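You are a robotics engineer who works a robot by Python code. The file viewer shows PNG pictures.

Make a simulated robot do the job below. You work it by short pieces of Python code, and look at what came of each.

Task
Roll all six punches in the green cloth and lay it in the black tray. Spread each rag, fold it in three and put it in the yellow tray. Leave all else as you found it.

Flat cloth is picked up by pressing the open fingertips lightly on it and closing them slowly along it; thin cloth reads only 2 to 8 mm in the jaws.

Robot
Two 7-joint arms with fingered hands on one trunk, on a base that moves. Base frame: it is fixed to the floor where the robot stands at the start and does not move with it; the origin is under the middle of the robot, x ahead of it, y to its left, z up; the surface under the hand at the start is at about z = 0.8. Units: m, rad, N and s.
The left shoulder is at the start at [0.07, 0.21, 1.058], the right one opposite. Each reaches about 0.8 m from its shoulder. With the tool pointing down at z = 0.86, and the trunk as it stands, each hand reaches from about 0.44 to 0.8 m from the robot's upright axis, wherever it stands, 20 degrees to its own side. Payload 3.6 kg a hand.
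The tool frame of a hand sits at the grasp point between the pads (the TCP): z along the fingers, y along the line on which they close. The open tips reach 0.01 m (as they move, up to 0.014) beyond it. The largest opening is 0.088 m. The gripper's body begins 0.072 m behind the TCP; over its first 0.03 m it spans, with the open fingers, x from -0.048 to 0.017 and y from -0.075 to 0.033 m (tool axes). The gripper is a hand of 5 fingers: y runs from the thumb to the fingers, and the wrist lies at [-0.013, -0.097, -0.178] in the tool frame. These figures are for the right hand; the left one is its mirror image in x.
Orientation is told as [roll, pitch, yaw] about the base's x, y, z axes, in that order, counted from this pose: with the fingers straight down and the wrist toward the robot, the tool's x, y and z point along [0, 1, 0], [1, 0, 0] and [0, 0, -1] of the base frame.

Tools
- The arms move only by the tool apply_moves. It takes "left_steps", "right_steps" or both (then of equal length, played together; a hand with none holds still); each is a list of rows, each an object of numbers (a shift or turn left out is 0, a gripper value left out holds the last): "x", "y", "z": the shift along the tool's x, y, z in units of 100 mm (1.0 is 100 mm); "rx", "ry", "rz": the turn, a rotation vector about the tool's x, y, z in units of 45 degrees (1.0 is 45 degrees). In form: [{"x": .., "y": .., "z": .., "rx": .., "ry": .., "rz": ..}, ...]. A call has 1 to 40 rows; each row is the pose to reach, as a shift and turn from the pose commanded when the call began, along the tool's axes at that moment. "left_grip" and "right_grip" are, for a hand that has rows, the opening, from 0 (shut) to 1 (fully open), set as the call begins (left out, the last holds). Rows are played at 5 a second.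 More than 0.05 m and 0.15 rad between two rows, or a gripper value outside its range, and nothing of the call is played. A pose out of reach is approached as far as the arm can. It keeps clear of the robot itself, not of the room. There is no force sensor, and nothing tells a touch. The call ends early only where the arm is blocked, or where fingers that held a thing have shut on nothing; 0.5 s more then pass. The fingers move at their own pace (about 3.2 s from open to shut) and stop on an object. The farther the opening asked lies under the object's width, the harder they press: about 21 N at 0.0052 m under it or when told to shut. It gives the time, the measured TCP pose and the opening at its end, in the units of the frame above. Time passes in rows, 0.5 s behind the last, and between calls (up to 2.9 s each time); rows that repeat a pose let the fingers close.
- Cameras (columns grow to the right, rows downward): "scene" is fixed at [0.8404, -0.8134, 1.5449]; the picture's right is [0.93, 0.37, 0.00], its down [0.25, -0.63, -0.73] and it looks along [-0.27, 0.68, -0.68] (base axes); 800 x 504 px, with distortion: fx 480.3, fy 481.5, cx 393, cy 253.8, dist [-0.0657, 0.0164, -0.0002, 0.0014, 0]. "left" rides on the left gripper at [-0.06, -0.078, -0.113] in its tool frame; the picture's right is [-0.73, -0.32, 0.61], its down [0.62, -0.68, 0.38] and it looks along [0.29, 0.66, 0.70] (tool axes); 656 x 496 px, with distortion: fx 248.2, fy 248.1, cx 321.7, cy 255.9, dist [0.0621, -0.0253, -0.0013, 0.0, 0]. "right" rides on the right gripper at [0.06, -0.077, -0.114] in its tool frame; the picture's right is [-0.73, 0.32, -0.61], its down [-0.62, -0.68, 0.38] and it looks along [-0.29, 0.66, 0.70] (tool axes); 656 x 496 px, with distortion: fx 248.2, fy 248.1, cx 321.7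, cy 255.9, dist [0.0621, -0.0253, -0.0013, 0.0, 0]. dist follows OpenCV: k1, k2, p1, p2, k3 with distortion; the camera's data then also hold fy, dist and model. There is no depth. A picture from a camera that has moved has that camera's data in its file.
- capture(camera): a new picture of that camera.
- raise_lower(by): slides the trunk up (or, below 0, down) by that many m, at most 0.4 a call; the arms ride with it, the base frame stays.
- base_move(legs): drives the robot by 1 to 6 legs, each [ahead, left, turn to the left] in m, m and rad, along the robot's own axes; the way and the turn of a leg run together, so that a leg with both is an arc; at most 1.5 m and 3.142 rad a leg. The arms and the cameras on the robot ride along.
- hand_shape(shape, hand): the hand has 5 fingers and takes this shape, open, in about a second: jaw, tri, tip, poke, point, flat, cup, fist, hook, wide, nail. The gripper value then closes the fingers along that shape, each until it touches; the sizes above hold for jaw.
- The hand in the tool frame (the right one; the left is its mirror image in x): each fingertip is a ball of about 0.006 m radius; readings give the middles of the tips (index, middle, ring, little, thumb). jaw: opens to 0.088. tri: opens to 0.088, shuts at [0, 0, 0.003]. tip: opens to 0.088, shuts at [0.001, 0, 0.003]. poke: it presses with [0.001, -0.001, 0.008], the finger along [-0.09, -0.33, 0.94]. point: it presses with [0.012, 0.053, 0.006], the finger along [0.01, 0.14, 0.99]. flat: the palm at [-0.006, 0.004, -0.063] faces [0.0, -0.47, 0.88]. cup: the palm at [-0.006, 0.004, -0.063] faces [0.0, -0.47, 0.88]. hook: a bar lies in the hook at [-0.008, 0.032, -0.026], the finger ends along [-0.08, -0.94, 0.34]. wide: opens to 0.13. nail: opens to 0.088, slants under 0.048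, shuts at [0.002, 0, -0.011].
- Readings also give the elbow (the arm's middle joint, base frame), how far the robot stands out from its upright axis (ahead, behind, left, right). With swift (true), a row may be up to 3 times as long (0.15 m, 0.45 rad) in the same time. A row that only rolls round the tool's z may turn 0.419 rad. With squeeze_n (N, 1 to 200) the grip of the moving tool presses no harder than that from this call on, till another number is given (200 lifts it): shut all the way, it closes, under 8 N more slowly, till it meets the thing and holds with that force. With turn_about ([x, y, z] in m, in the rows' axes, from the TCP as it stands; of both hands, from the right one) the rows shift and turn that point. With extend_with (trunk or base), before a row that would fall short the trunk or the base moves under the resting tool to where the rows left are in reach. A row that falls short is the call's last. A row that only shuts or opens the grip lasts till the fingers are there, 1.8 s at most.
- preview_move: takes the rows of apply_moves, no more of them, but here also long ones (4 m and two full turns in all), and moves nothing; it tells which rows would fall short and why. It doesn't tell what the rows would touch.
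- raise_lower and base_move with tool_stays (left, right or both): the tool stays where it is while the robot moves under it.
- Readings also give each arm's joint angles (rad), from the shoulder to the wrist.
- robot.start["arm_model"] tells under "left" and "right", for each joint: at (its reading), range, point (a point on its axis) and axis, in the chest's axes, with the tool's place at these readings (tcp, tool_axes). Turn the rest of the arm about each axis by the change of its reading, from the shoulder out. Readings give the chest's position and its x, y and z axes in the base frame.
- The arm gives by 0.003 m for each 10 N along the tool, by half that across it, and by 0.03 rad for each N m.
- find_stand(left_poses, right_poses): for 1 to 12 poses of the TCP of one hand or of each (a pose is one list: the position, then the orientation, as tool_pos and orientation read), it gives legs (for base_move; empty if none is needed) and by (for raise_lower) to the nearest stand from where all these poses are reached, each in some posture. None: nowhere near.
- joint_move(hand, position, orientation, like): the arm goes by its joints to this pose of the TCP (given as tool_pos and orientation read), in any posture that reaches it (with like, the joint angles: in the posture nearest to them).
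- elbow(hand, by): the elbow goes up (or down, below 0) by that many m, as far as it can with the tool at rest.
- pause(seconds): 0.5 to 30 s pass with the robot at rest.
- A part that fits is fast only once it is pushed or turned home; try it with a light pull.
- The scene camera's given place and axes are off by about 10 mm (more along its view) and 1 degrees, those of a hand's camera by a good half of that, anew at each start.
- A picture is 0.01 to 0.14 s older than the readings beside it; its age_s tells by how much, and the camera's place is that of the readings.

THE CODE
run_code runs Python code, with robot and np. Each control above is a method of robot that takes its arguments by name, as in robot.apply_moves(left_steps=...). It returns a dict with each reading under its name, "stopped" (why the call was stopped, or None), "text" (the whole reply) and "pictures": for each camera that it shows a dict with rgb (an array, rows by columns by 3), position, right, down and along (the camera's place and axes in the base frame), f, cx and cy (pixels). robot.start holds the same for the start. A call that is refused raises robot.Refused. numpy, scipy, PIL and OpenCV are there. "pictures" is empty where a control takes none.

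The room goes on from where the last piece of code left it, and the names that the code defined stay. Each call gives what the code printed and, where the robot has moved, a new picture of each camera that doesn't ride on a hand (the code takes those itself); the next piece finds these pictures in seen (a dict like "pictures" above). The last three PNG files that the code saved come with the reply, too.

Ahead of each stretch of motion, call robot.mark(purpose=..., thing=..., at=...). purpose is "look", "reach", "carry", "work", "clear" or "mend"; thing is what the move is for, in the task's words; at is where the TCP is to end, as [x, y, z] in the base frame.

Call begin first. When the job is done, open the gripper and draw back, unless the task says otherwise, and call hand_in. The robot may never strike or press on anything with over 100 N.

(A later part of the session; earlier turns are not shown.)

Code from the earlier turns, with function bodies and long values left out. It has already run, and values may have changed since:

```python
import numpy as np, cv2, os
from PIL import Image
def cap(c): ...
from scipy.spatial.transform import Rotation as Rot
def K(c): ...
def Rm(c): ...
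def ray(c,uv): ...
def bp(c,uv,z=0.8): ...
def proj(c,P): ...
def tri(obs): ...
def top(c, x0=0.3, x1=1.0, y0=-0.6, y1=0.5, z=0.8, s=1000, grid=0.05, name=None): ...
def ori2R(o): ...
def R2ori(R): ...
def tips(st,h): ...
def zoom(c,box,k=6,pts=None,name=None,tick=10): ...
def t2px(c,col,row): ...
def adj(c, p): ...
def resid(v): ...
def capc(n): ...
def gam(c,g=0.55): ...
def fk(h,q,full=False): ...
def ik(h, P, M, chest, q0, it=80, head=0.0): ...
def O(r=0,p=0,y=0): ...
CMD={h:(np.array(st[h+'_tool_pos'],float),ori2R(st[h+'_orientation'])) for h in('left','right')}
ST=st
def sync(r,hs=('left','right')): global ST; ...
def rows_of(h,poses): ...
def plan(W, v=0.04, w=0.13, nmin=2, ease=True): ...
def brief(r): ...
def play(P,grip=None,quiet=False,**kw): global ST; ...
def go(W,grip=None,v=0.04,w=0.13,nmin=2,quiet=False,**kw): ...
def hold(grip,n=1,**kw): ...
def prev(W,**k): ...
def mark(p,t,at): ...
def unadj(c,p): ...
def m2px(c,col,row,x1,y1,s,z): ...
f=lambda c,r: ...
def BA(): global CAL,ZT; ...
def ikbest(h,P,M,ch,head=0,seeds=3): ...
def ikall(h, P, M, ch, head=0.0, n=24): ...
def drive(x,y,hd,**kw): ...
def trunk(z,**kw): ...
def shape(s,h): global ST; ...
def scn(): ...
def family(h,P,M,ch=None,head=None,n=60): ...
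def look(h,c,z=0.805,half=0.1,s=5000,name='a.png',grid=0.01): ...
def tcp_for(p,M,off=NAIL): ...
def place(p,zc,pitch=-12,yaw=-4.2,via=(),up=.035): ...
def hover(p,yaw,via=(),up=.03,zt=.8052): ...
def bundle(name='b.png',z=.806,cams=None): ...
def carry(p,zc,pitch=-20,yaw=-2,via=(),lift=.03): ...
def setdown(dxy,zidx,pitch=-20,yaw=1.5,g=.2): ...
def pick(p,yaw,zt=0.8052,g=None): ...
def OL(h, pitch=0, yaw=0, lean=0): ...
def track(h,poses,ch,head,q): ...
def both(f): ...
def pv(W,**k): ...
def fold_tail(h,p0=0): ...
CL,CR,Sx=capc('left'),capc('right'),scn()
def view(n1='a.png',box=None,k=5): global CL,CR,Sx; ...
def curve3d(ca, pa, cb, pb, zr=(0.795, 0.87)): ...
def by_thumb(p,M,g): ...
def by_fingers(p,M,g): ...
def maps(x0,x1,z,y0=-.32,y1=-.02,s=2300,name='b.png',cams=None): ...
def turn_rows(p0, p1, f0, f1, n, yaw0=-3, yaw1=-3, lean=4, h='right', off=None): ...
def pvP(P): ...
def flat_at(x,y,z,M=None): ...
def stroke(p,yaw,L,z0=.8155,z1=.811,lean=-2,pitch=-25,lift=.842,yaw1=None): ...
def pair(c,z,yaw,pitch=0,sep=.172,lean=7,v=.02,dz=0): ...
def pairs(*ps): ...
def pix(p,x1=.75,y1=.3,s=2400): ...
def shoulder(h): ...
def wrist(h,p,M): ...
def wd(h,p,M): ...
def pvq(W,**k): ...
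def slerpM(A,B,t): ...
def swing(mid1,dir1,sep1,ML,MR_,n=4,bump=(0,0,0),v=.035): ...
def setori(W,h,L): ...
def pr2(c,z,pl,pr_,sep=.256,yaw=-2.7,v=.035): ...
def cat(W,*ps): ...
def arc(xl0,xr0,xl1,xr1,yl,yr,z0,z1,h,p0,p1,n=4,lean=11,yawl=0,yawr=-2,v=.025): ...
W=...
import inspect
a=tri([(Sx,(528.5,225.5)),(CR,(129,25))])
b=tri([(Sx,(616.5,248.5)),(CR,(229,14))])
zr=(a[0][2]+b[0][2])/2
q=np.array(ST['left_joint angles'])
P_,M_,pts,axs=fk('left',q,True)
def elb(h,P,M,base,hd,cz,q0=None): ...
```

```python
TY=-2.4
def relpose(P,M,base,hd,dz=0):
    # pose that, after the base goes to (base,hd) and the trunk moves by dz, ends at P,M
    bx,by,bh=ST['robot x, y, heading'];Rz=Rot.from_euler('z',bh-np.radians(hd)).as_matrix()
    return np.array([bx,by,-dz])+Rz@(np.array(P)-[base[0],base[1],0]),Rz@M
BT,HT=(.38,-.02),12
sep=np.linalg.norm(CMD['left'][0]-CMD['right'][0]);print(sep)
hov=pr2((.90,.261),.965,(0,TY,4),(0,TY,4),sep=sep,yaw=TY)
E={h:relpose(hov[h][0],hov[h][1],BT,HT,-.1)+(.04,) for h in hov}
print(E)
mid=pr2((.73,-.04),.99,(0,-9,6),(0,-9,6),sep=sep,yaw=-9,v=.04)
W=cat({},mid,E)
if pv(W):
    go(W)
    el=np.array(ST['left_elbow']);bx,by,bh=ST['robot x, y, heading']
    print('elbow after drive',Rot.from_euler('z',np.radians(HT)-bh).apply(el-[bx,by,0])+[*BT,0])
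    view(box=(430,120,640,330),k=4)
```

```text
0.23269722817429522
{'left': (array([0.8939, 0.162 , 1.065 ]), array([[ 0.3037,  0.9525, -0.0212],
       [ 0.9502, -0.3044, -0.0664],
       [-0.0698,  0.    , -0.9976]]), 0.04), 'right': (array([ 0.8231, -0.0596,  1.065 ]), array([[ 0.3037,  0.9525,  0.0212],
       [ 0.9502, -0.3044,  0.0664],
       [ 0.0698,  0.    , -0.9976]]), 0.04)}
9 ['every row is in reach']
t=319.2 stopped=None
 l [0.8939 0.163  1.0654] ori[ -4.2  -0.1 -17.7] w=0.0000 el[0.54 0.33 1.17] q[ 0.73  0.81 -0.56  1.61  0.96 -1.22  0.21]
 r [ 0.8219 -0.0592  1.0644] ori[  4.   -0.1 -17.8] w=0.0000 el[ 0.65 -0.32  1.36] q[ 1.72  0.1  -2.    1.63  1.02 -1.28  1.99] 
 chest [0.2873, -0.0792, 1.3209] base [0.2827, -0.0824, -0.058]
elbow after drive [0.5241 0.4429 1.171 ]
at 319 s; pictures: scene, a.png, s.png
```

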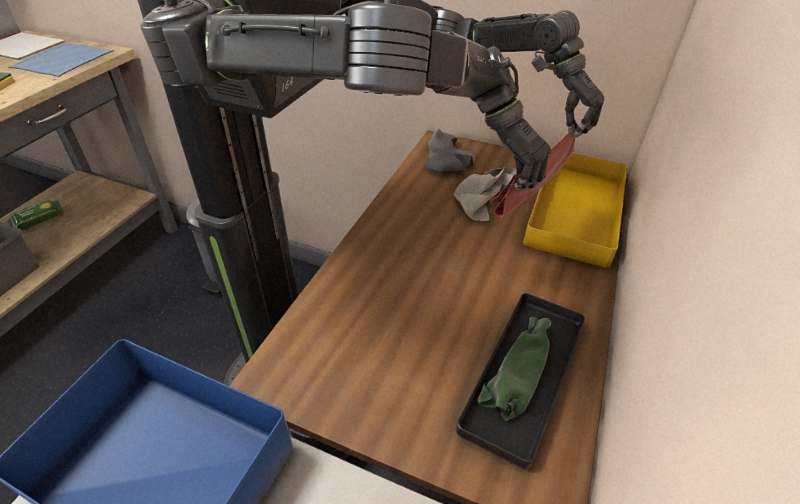

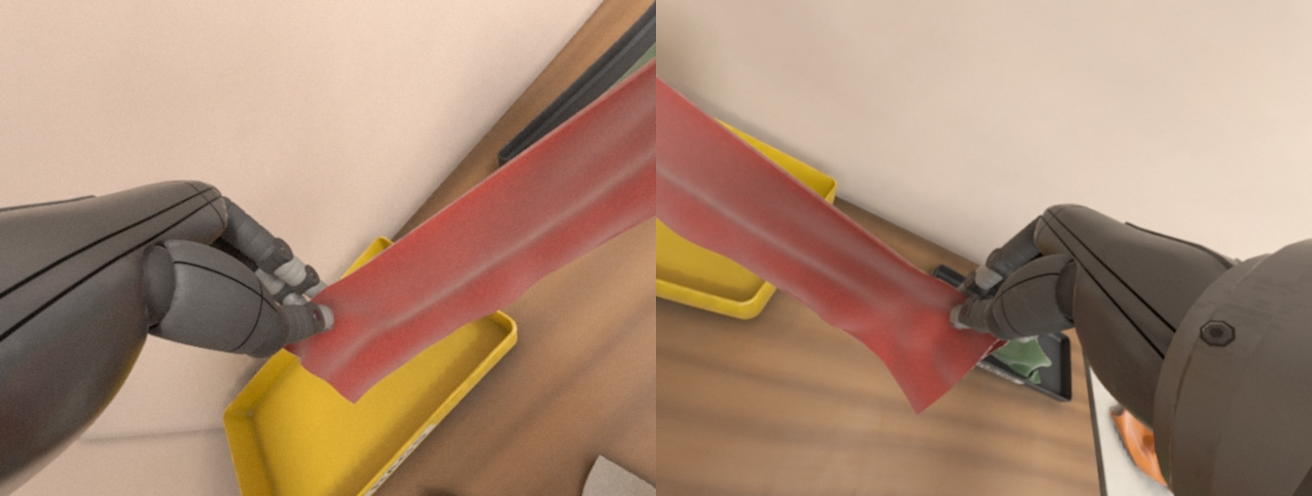

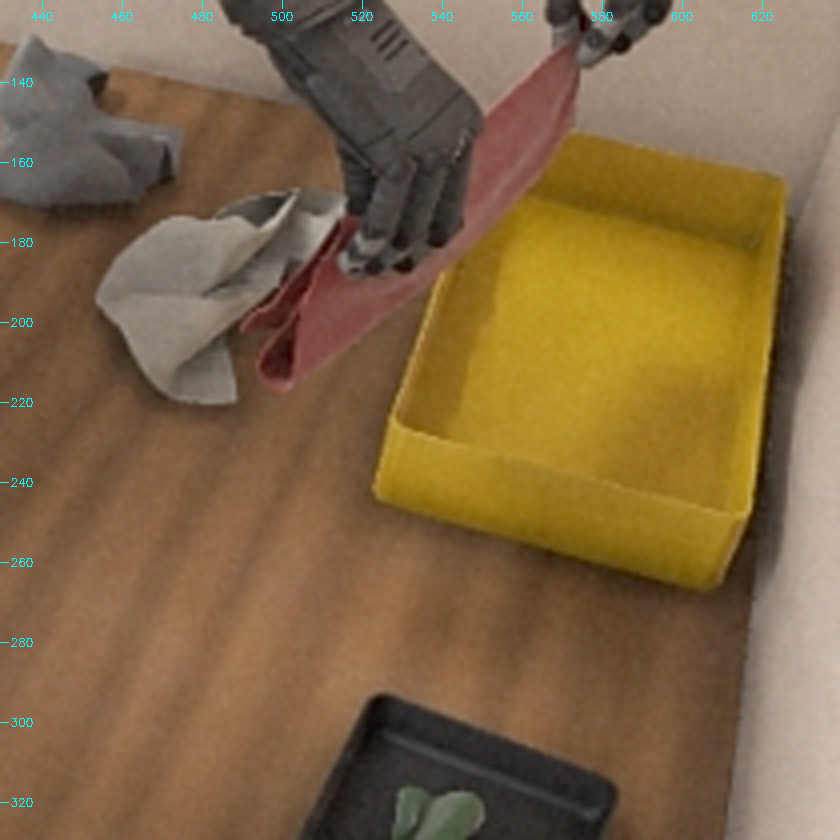

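```python
print(ST['stands out'])
drive(.38,-.04,12)
trunk(1.225);brief(ST)
view(box=(500,100,660,280),k=5)
```

```text
[0.64, 0.27, 0.5, 0.28]
t=321.4 stopped=None
 l [0.9084 0.3551 1.0657] ori[-4.2 -0.1 -2.6] w=0.0000 el[0.53 0.42 1.17] q[ 0.73  0.81 -0.56  1.61  0.96 -1.22  0.21]
 r [0.8966 0.1217 1.065 ] ori[ 4.  -0.1 -2.8] w=0.0000 el[ 0.79 -0.17  1.36] q[ 1.72  0.1  -2.    1.63  1.02 -1.28  1.99] 
 chest [0.3853, -0.0364, 1.321] base [0.382, -0.0342, 0.207]
t=323.2 stopped=None
 l [0.9084 0.3557 0.9699] ori[-4.2 -0.2 -2.6] w=0.0000 el[0.53 0.42 1.08] q[ 0.74  0.81 -0.57  1.61  0.96 -1.22  0.21]
 r [0.8967 0.1226 0.9695] ori[ 4.  -0.1 -2.7] w=0.0000 el[ 0.79 -0.17  1.26] q[ 1.72  0.1  -2.    1.63  1.03 -1.28  1.99] 
 chest [0.3853, -0.0358, 1.2247] base [0.3821, -0.0342, 0.209]
at 323 s; pictures: scene, a.png, s.png
```

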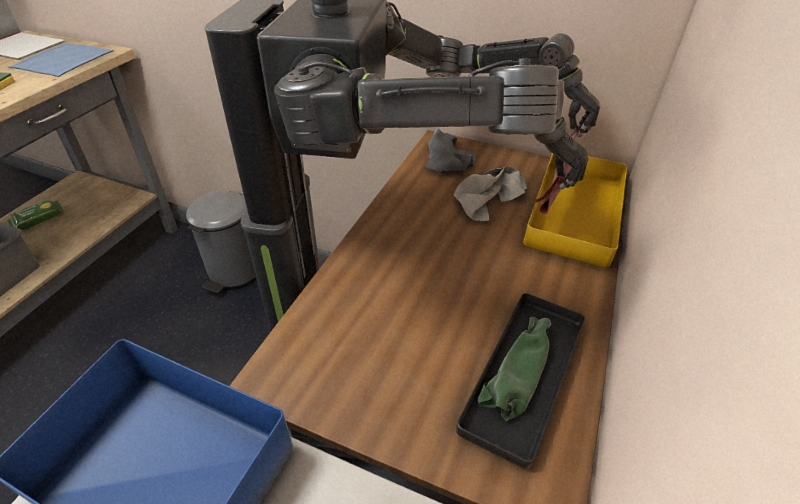

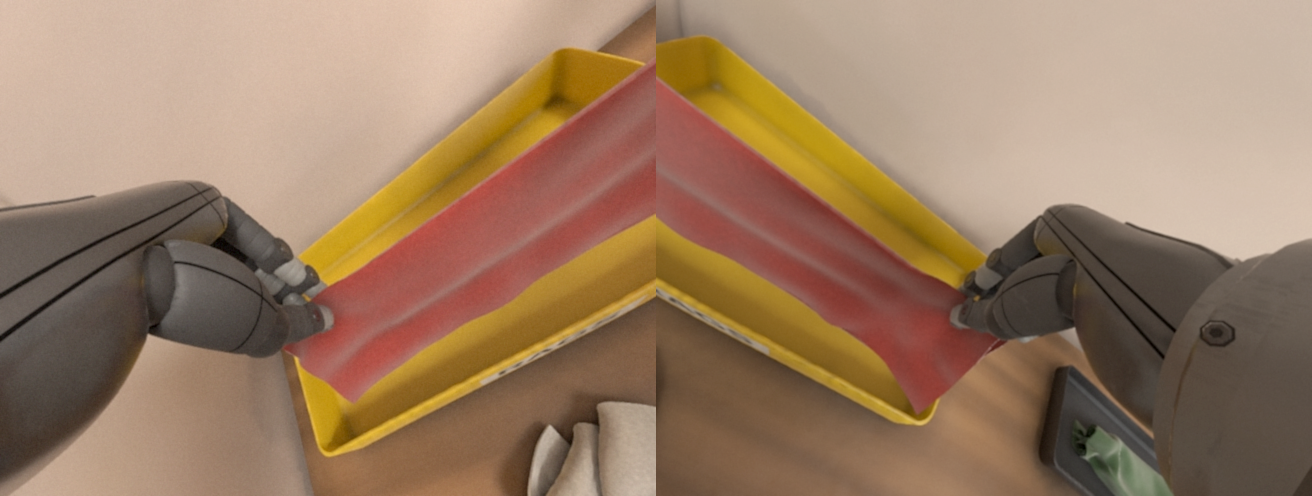

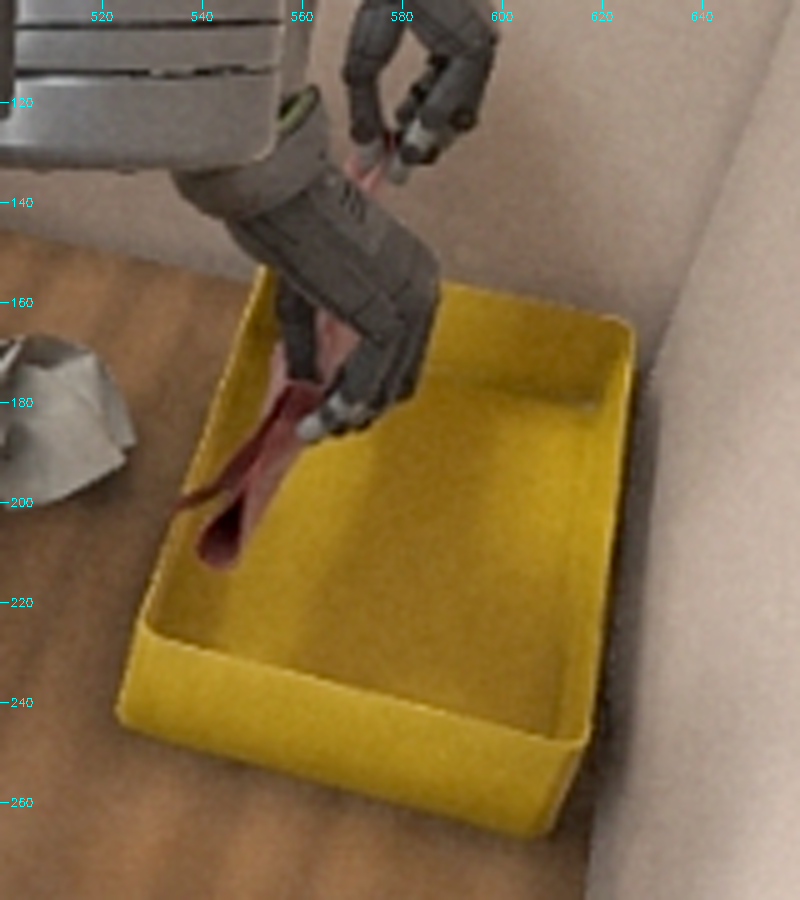

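```python
maps(.8,1.1,.857,y0=.04,y1=.48,s=1450)
print(tri([(Sx,(534,201.5)),(CR,(264,414))]))
```

```text
(array([0.8457, 0.1033, 0.9082]), [array([-0.5, -0. ]), array([ 0.7, -1.8])])
at 323 s; pictures: b.png
```

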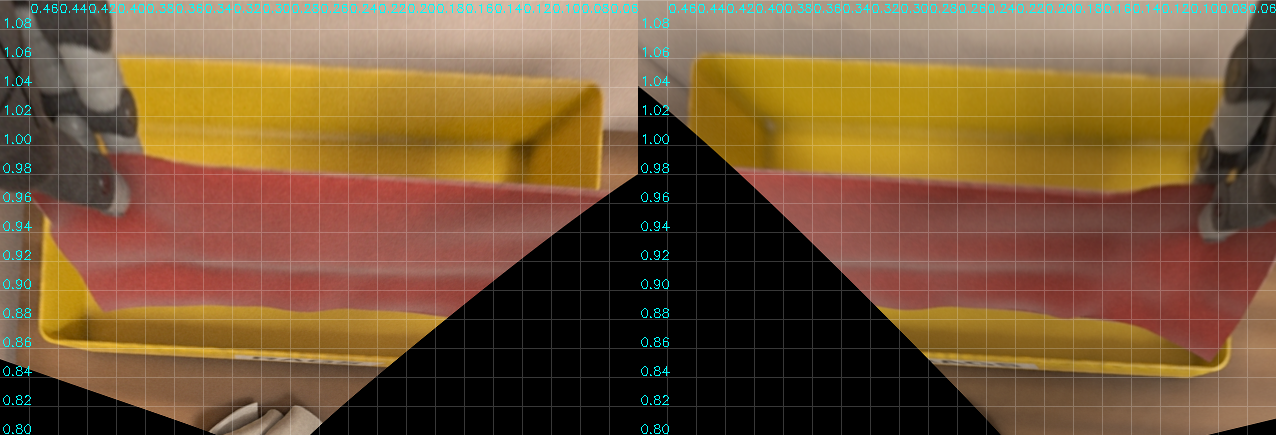

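```python
def tp(x,z,p,v=.02,sep=sep,y=.261,l=4): return pr2((x,y),z,(p,TY,l),(p,TY,l),sep=sep,yaw=TY,v=v)
W=cat({},tp(.918,.94,0),tp(.914,.912,0,.014),tp(.899,.893,0,.014),tp(.913,.866,3,.016),tp(.94,.836,7,.018),tp(.958,.819,10,.014))
if pv(W):
    go(W)
    view(box=(500,100,660,280),k=5)
    maps(.82,1.08,.812,y0=.04,y1=.48,s=1450)
```

```text
13 ['every row is in reach']
t=326.7 stopped=None
 l [0.9636 0.3767 0.8199] ori[-4.  10.  -2.6] w=0.0000 el[0.62 0.34 1.07] q[ 0.9   0.44 -0.69  0.74  0.95 -1.   -0.21]
 r [0.9527 0.1443 0.8184] ori[ 3.9 10.  -2.3] w=0.0000 el[ 0.76 -0.12  1.12] q[ 1.23 -0.07 -1.79  0.87  0.92 -1.05  1.5 ] 
 chest [0.385, -0.0362, 1.2256] base [0.382, -0.0342, 0.209]
at 327 s; pictures: scene, a.png, s.png, b.png
```

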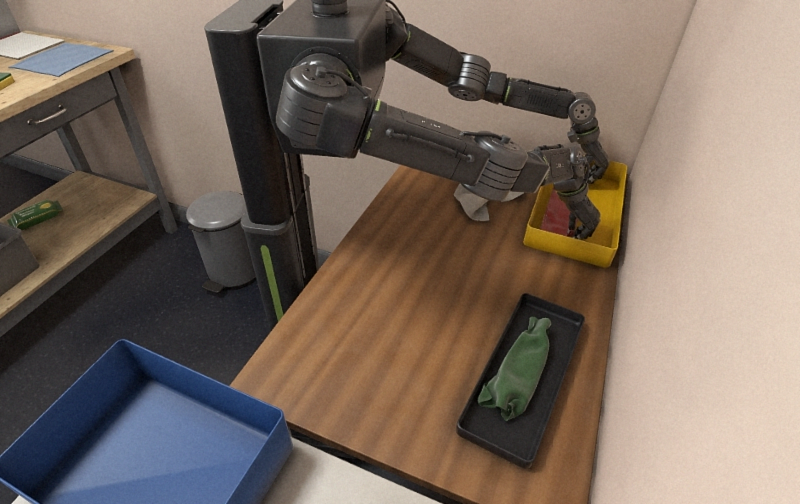

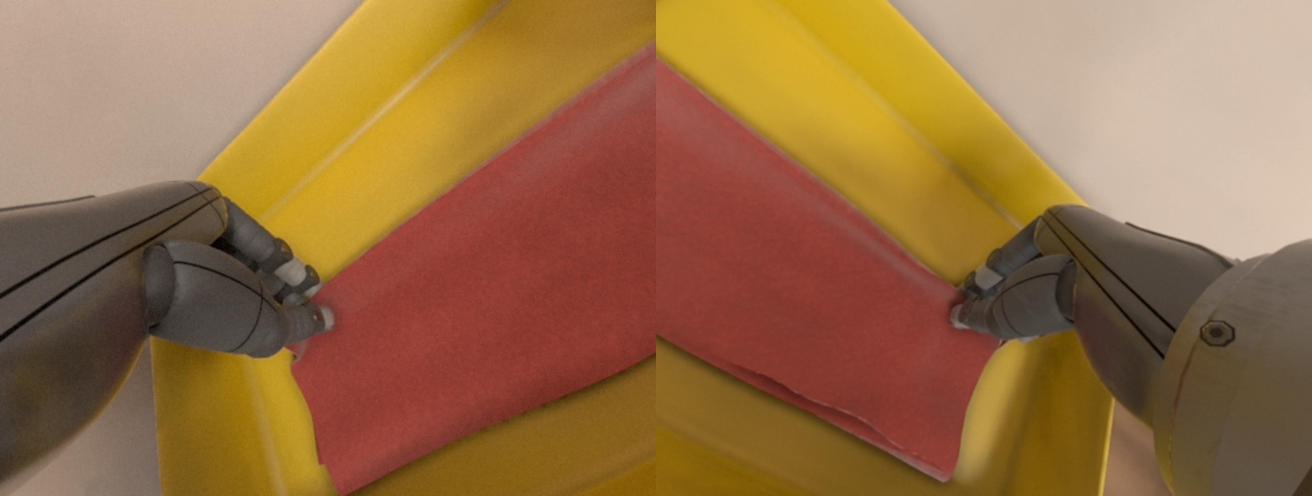

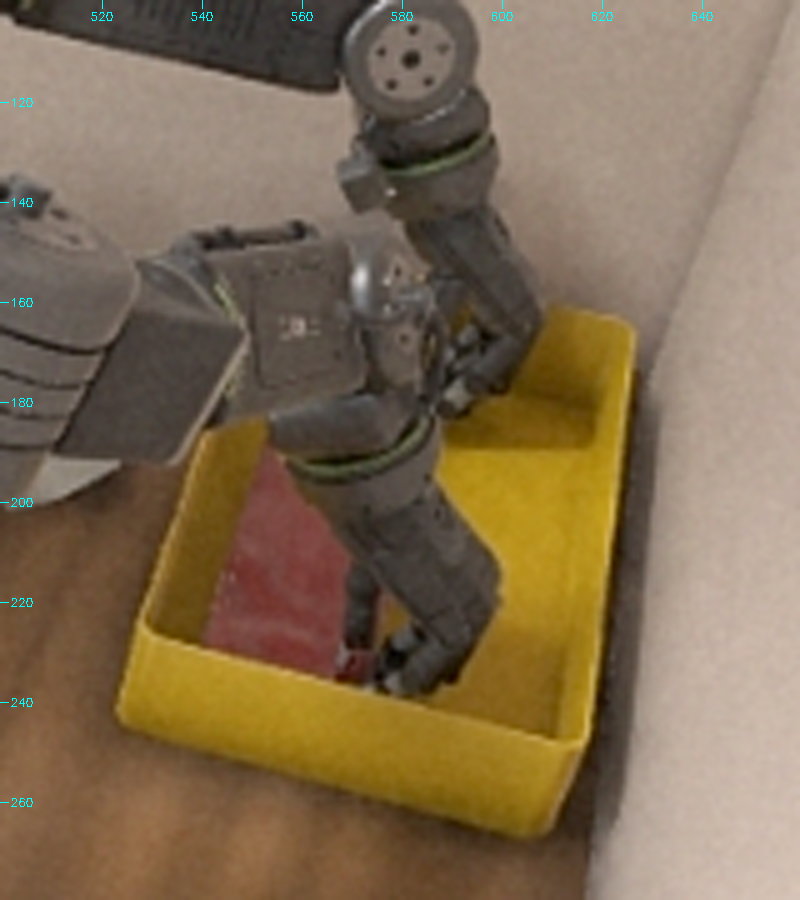

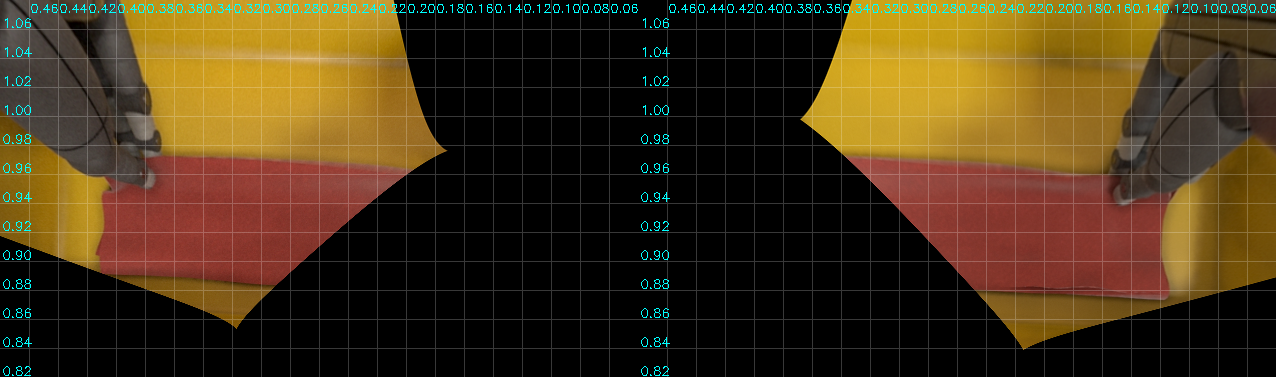

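```python
mark('clear','red rag',[.93,.26,.92])
W=cat({},tp(.962,.821,10,.003),tp(.964,.828,10,.004))
go(W,grip={'left':.3,'right':.3},quiet=True)
W=cat({},tp(.96,.87,7,.025),tp(.93,.92,3,.035,y=.25))
if pv(W): go(W)
view(box=(430,110,660,280),k=4)
maps(.82,1.08,.812,y0=.04,y1=.48,s=1450)
```

```text
5 ['every row is in reach']
t=331.1 stopped=None
 l [0.9351 0.3654 0.9196] ori[-4.   3.3 -2.5] w=0.0258 el[0.56 0.4  1.06] q[ 0.78  0.69 -0.61  1.36  0.93 -1.17  0.08]
 r [0.9253 0.1336 0.9188] ori[ 3.8  3.  -2.4] w=0.0281 el[ 0.79 -0.17  1.17] q[ 1.42  0.1  -1.77  1.39  0.84 -1.32  1.74] 
 chest [0.3858, -0.0357, 1.2246] base [0.382, -0.0342, 0.209]
at 331 s; pictures: scene, a.png, s.png, b.png
```

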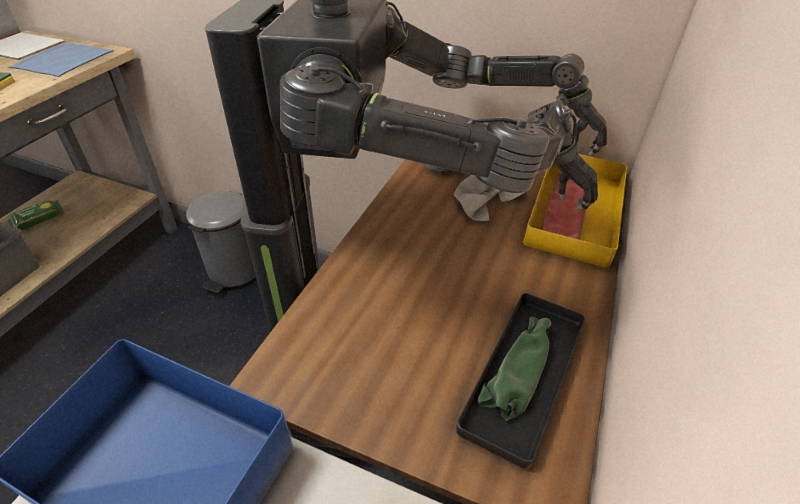

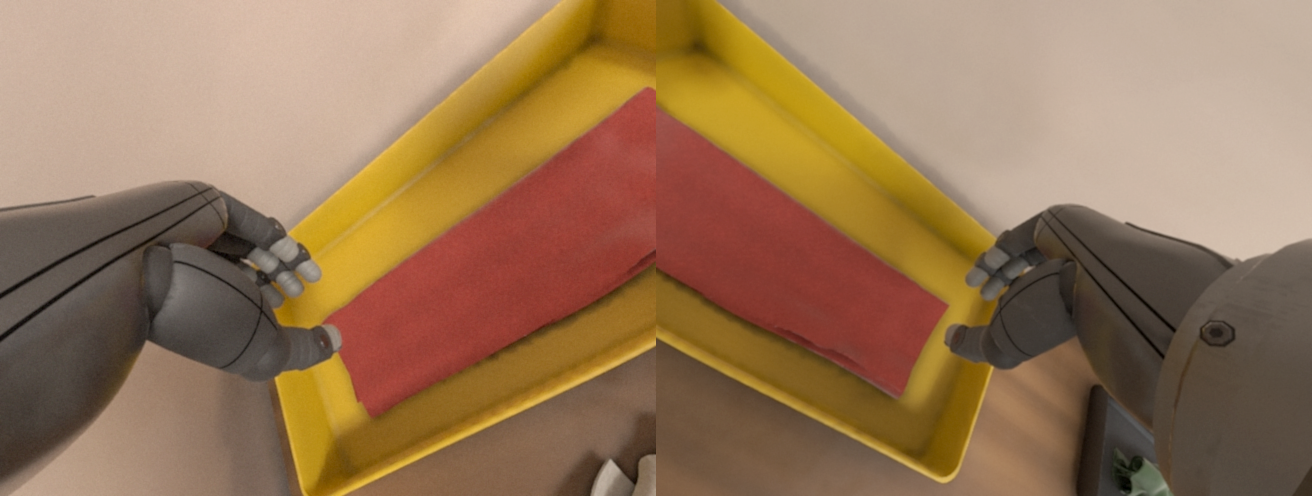

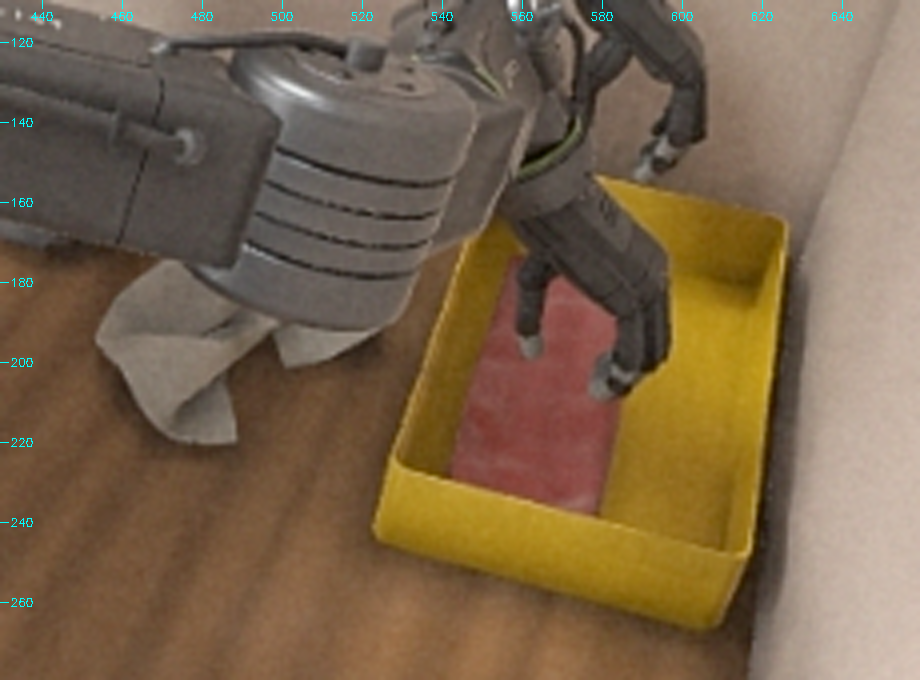

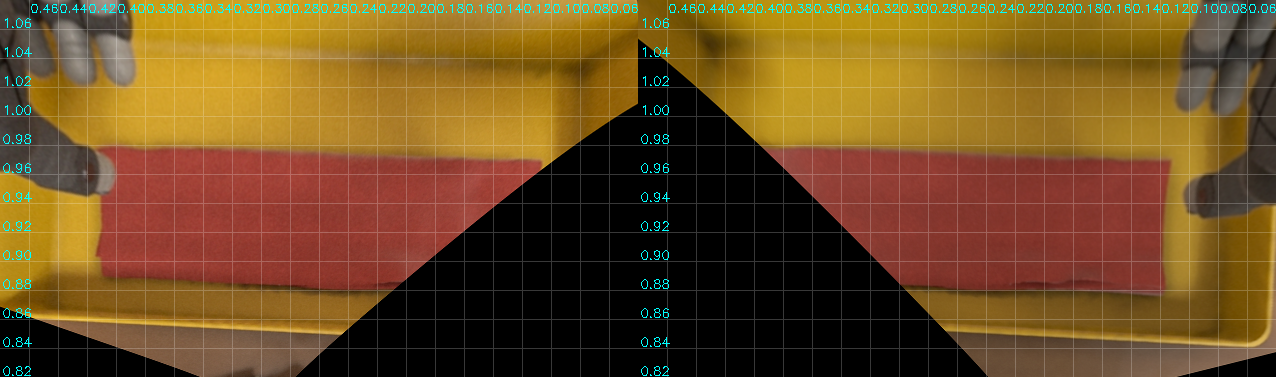

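```python
mark('reach','white rag',[.745,.135,.81])
drive(.265,-.08,-3)
trunk(1.32)
W={'left':[([.83,.15,.96],OL('left',5,-8,6),.04),([.745,.14,.90],OL('left',8,0,5),.04)],
   'right':[([.78,-.14,.98],OL('right',-2,-5,15),.04),([.69,-.21,.96],OL('right',-8,5,35),.04)]}
if pv(W): go(W,grip={'left':.36,'right':.42})
view(box=(420,120,560,260),k=6)
```

```text
t=332.8 stopped=None
 l [0.8992 0.1686 0.9204] ori[ -3.9   3.2 -17.1] w=0.0258 el[0.54 0.3  1.06] q[ 0.78  0.69 -0.61  1.36  0.93 -1.17  0.08]
 r [ 0.8316 -0.0543  0.9202] ori[  3.9   2.9 -16.9] w=0.0281 el[ 0.63 -0.31  1.17] q[ 1.42  0.1  -1.77  1.4   0.84 -1.32  1.74] 
 chest [0.2667, -0.0826, 1.2247] base [0.2652, -0.0839, -0.045]
7 ['every row is in reach']
t=337.4 stopped=None
 l [0.7451 0.1395 0.9006] ori[-5.1  8.1 -0.1] w=0.0307 el[0.43 0.33 1.11] q[ 0.23  0.81 -0.59  1.86  0.52 -1.13  0.75]
 r [ 0.6893 -0.2106  0.9608] ori[35.3 -8.1  5. ] w=0.0371 el[ 0.46 -0.56  1.22] q[ 1.    1.07 -1.78  2.09 -0.15 -0.44  2.09] 
 chest [0.2669, -0.0833, 1.3206] base [0.2652, -0.0839, -0.045]
at 337 s; pictures: scene, a.png, s.png
```

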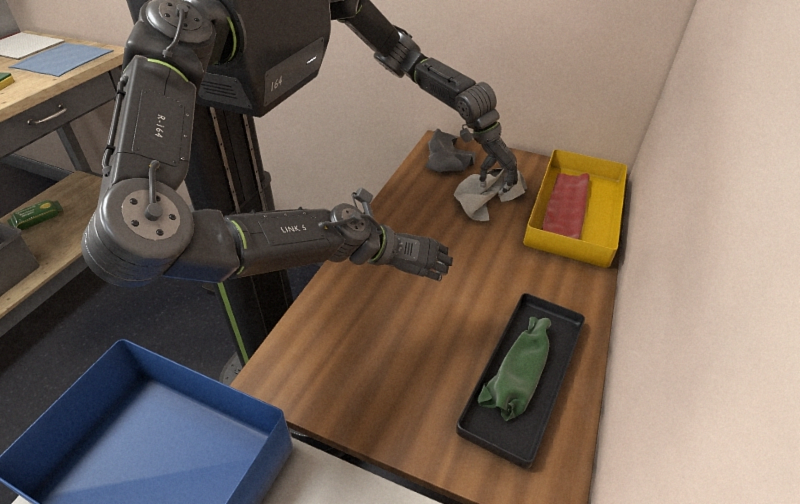

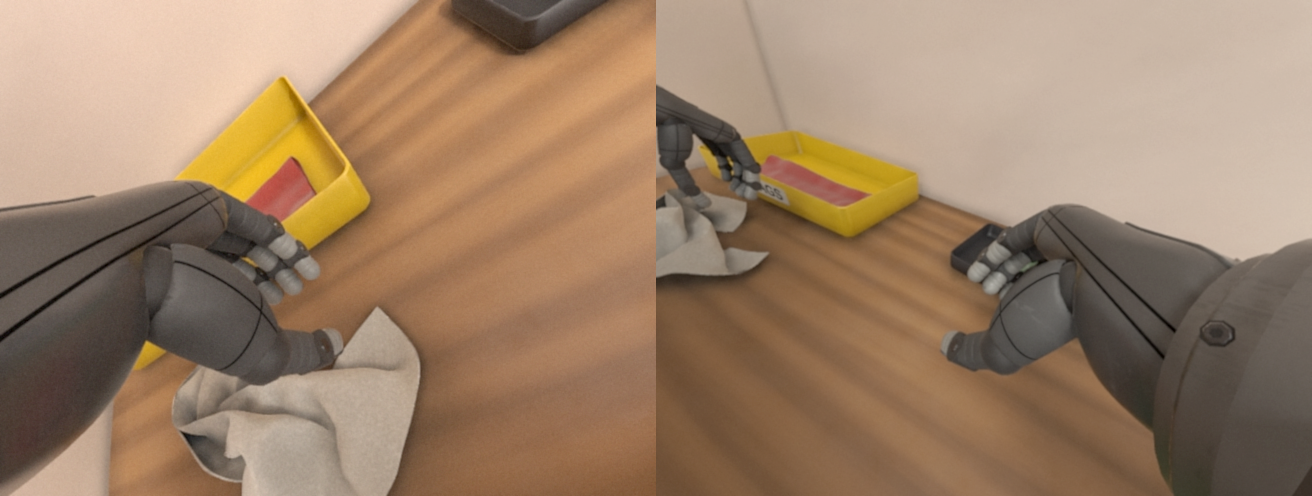

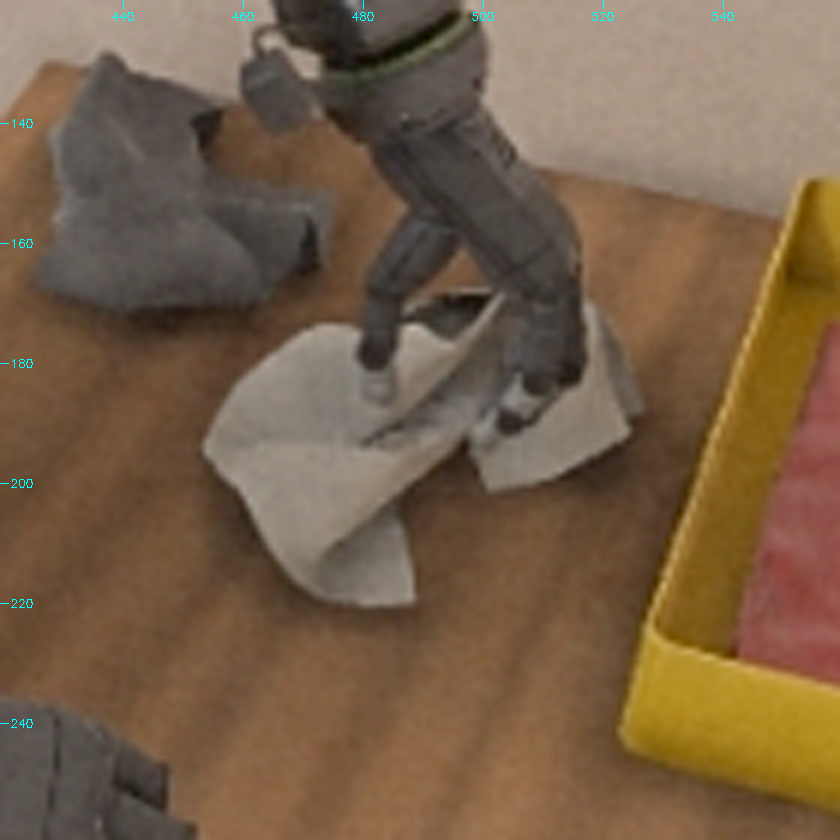

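```python
zoom(gam(CL,.9),(300,290,440,420),6,name='a.png',tick=10)
zoom(gam(CR,.9),(0,180,130,300),7,name='s.png',tick=10)
Image.fromarray(top(gam(CL,.9),.62,.82,.06,.3,z=.812,s=3500,grid=.02)).save('b.png')
print(tri([(CL,(378,307)),(Sx,(488.5,220.5)),(CR,(113,253))]))
print(curve3d(CL,[(385,314),(395,325),(405,336),(415,348),(420,365),(418,385)],Sx,[(488.5,220.5),(478,220.5),(472,219),(466,213),(461,204)],(.795,.85)))
print(curve3d(CL,[(370,317),(360,329),(350,342),(340,355)],Sx,[(488.5,220.5),(487.5,212),(486,204)],(.795,.85)))
```

```text
(array([0.7523, 0.1262, 0.8097]), [array([ 0.1, -0.3]), array([ 0.2, -0.4]), array([0.2, 0.7])])
[[0.745  0.125  0.8073 0.0151]
 [0.7342 0.1234 0.8053 0.0508]
 [0.7237 0.1216 0.8047 0.0675]
 [0.7131 0.1201 0.806  0.0286]
 [0.7019 0.1231 0.8117 0.0237]
 [0.6924 0.1316 0.8125 0.0019]]
[[0.7483 0.1361 0.8117 0.0231]
 [0.7447 0.1485 0.8117 0.0267]
 [0.7411 0.1623 0.8088 0.0074]
 [0.7365 0.1748 0.8103 0.0176]]
at 337 s; pictures: a.png, s.png, b.png
```

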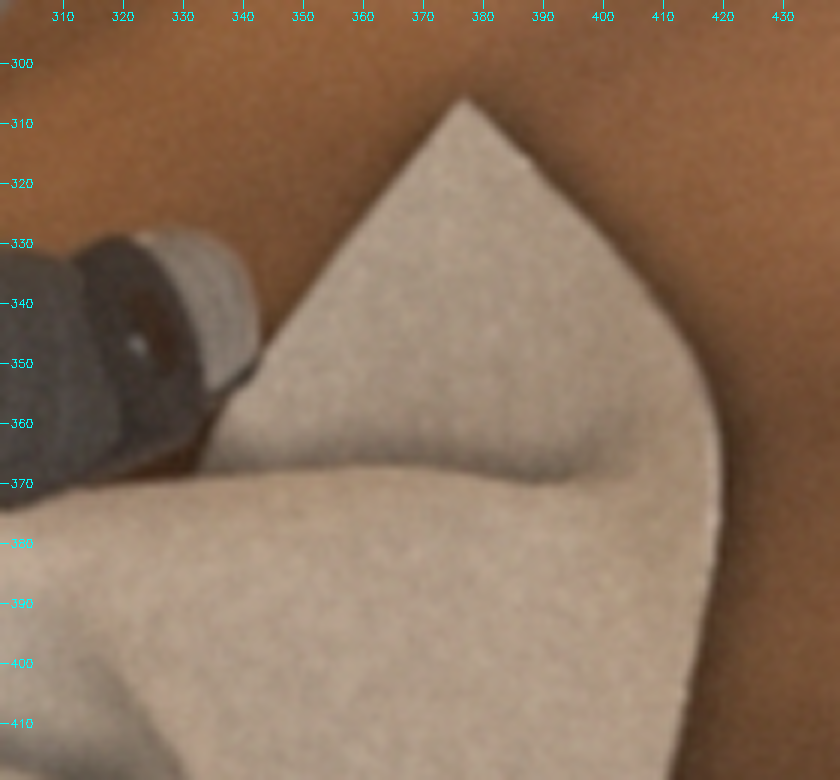

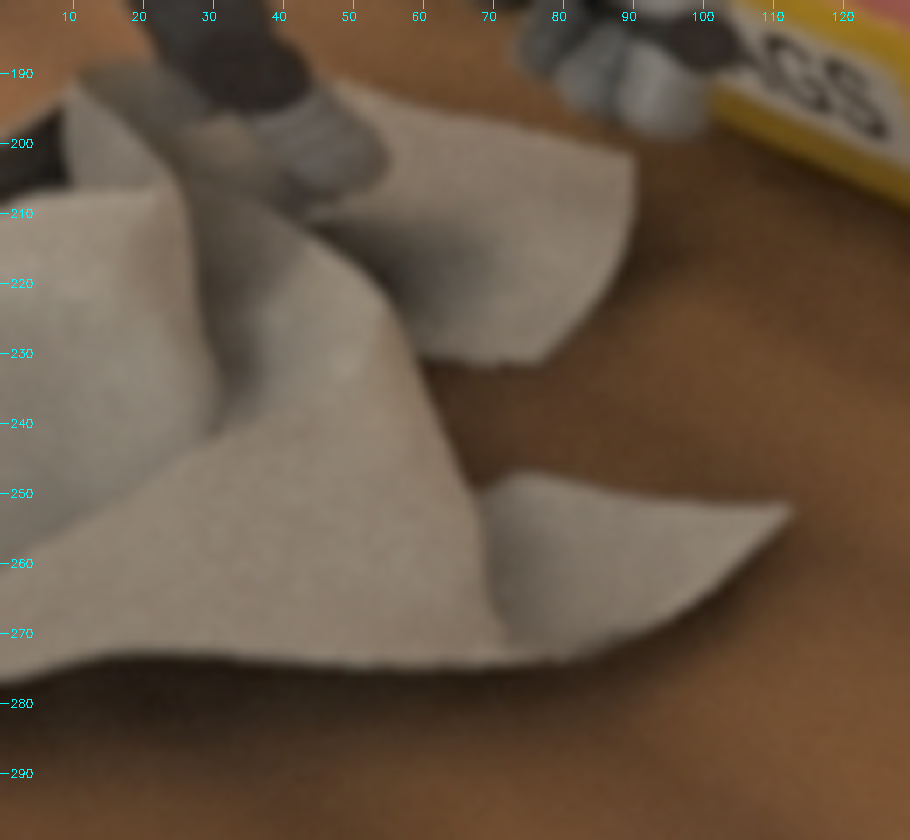

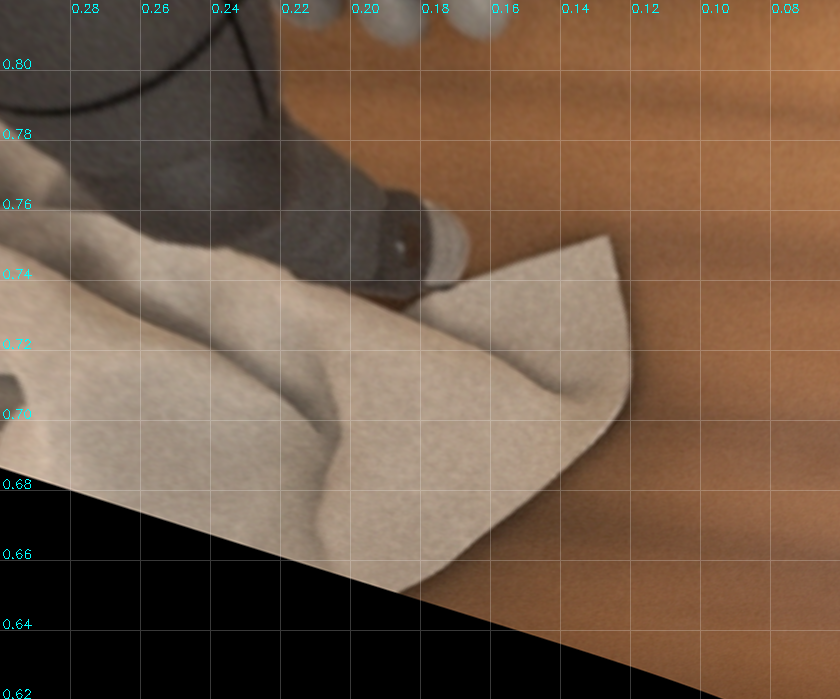

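```python
M=OL('left',3,17,4)
W={'left':[([.742,.143,.835],M,.035),([.742,.1435,.809],M,.012)]}
if pv(W):
    go(W,grip={'left':.33},quiet=True)
    hold({'left':0},2,squeeze_n=8,quiet=True)
    mark('work','white rag',[.73,-.06,1.19])
    go({'left':[([.742,.142,.83],M,.012),([.735,.13,.885],OL('left',0,12,10),.03)]})
    view(box=(420,120,560,260),k=6)
```

```text
7 ['every row is in reach']
t=342.9 stopped=None
 l [0.7349 0.1296 0.8852] ori[-9.8 -0.1 12.2] w=0.0000 el[0.39 0.32 1.09] q[ 0.05  0.74 -0.52  1.93  0.2  -1.05  1.06]
 r [ 0.6895 -0.2108  0.9608] ori[35.3 -8.1  5. ] w=0.0371 el[ 0.46 -0.56  1.22] q[ 1.    1.06 -1.78  2.09 -0.15 -0.44  2.09] 
 chest [0.2667, -0.0836, 1.3207] base [0.2652, -0.0839, -0.045]
at 343 s; pictures: scene, a.png, s.png
```

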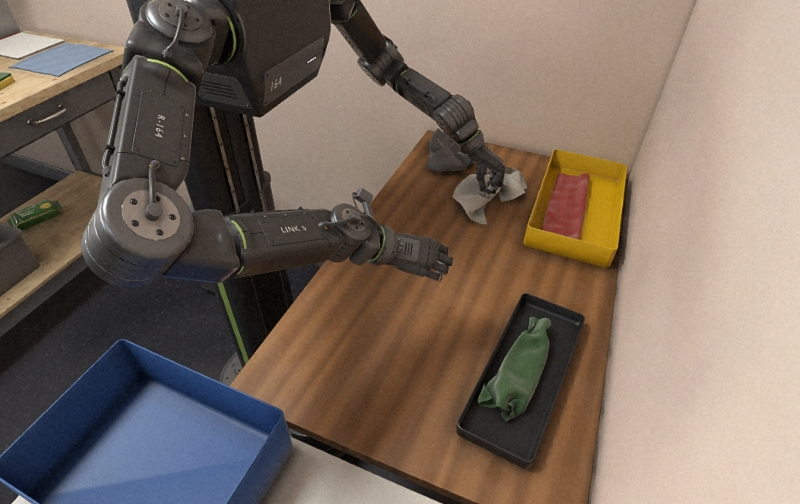

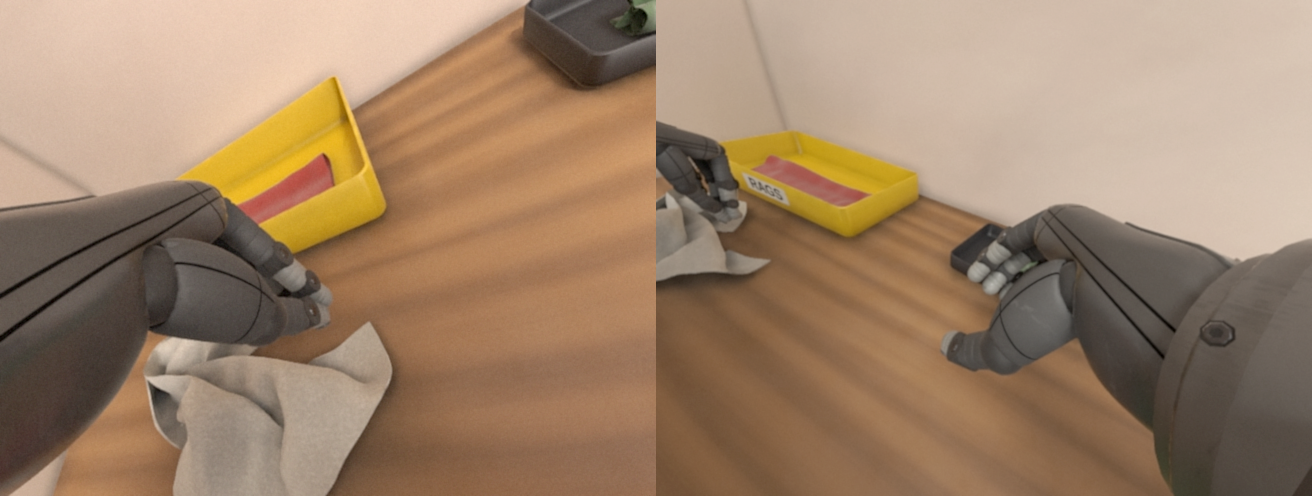

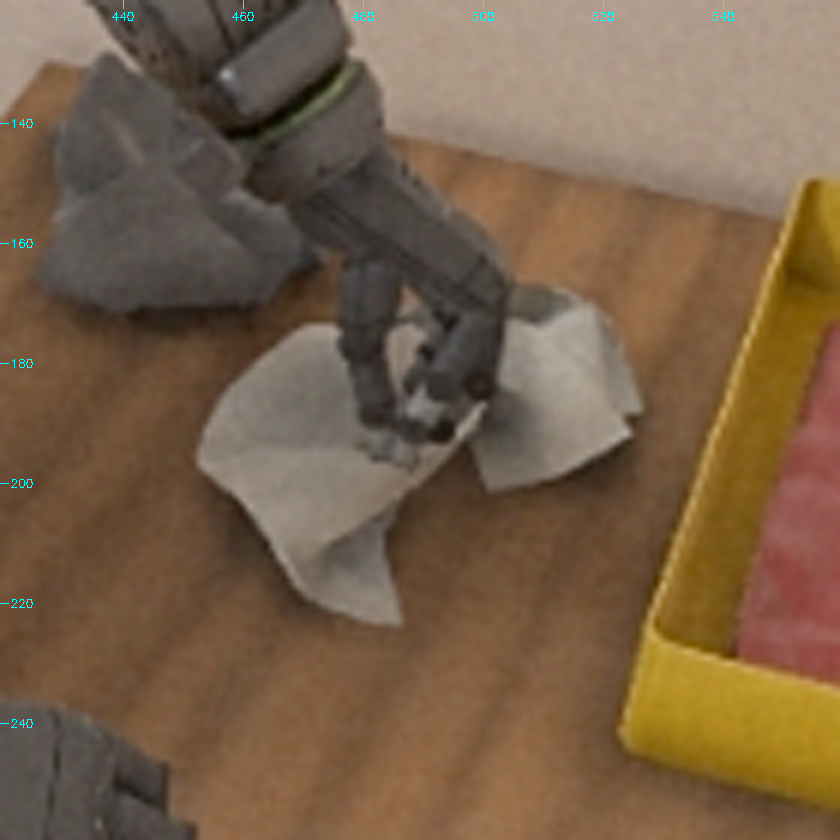

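```python
Image.fromarray(top(gam(CL,.9),.62,.80,.06,.26,z=.806,s=4000,grid=.02)).save('b.png')
print(tri([(CL,(370,321)),(Sx,(486.5,224)),(CR,(114,260))]))
zoom(gam(CL,.9),(280,300,420,430),6,name='a.png',tick=10)
```

```text
(array([0.7488, 0.1231, 0.8002]), [array([-0.2, -0.2]), array([-0. , -0.5]), array([0.8, 0.6])])
at 343 s; pictures: b.png, a.png
```

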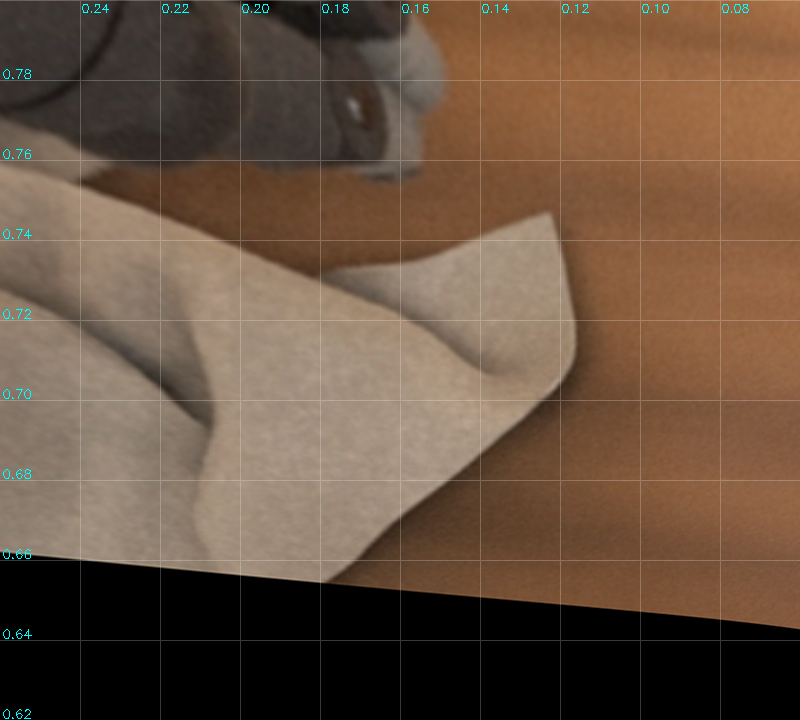

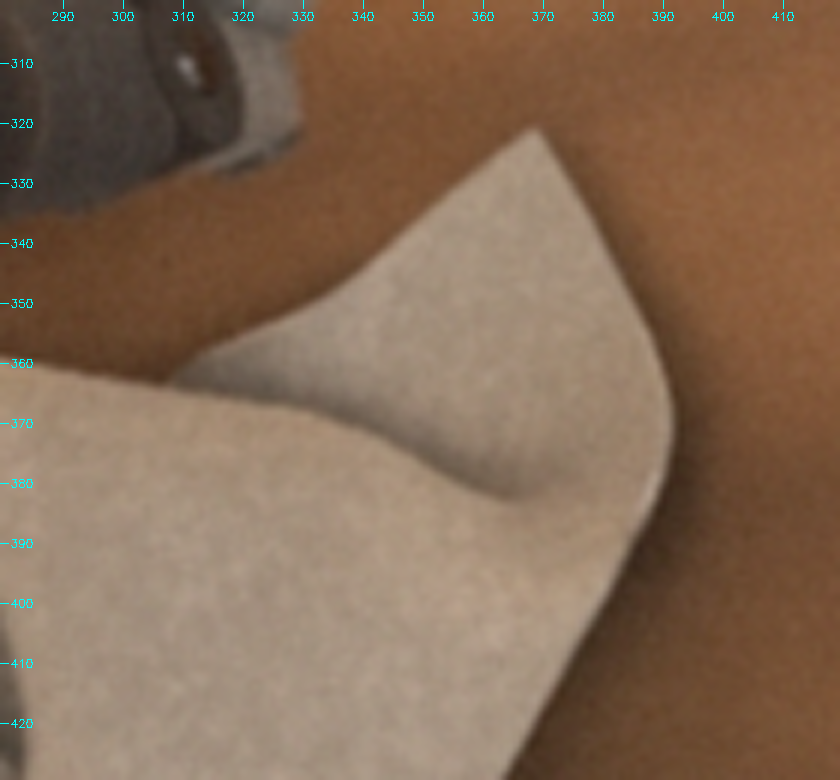

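```python
M=OL('left',0,6,3)
mark('mend','white rag',[.719,.136,.808])
W={'left':[([.72,.136,.84],M,.02),([.719,.136,.807],M,.011)]}
if pv(W):
    go(W,grip={'left':.38},quiet=True)
    hold({'left':0},2,squeeze_n=7,quiet=True)
    mark('work','white rag',[.73,-.06,1.19])
    go({'left':[([.72,.135,.83],M,.012),([.72,.125,.885],OL('left',-3,4,10),.03)]})
    view(box=(420,120,560,260),k=6)
```

```text
7 ['every row is in reach']
t=349.1 stopped=None
 l [0.7198 0.125  0.8858] ori[-9.7 -3.2  4. ] w=0.0006 el[0.38 0.34 1.1 ] q[ 0.01  0.82 -0.56  1.98  0.2  -0.92  1.02]
 r [ 0.6895 -0.21    0.9605] ori[35.3 -8.1  5. ] w=0.0371 el[ 0.46 -0.56  1.22] q[ 1.01  1.06 -1.78  2.09 -0.15 -0.44  2.09] 
 chest [0.2666, -0.0833, 1.3201] base [0.2652, -0.0839, -0.045]
at 349 s; pictures: scene, a.png, s.png
```

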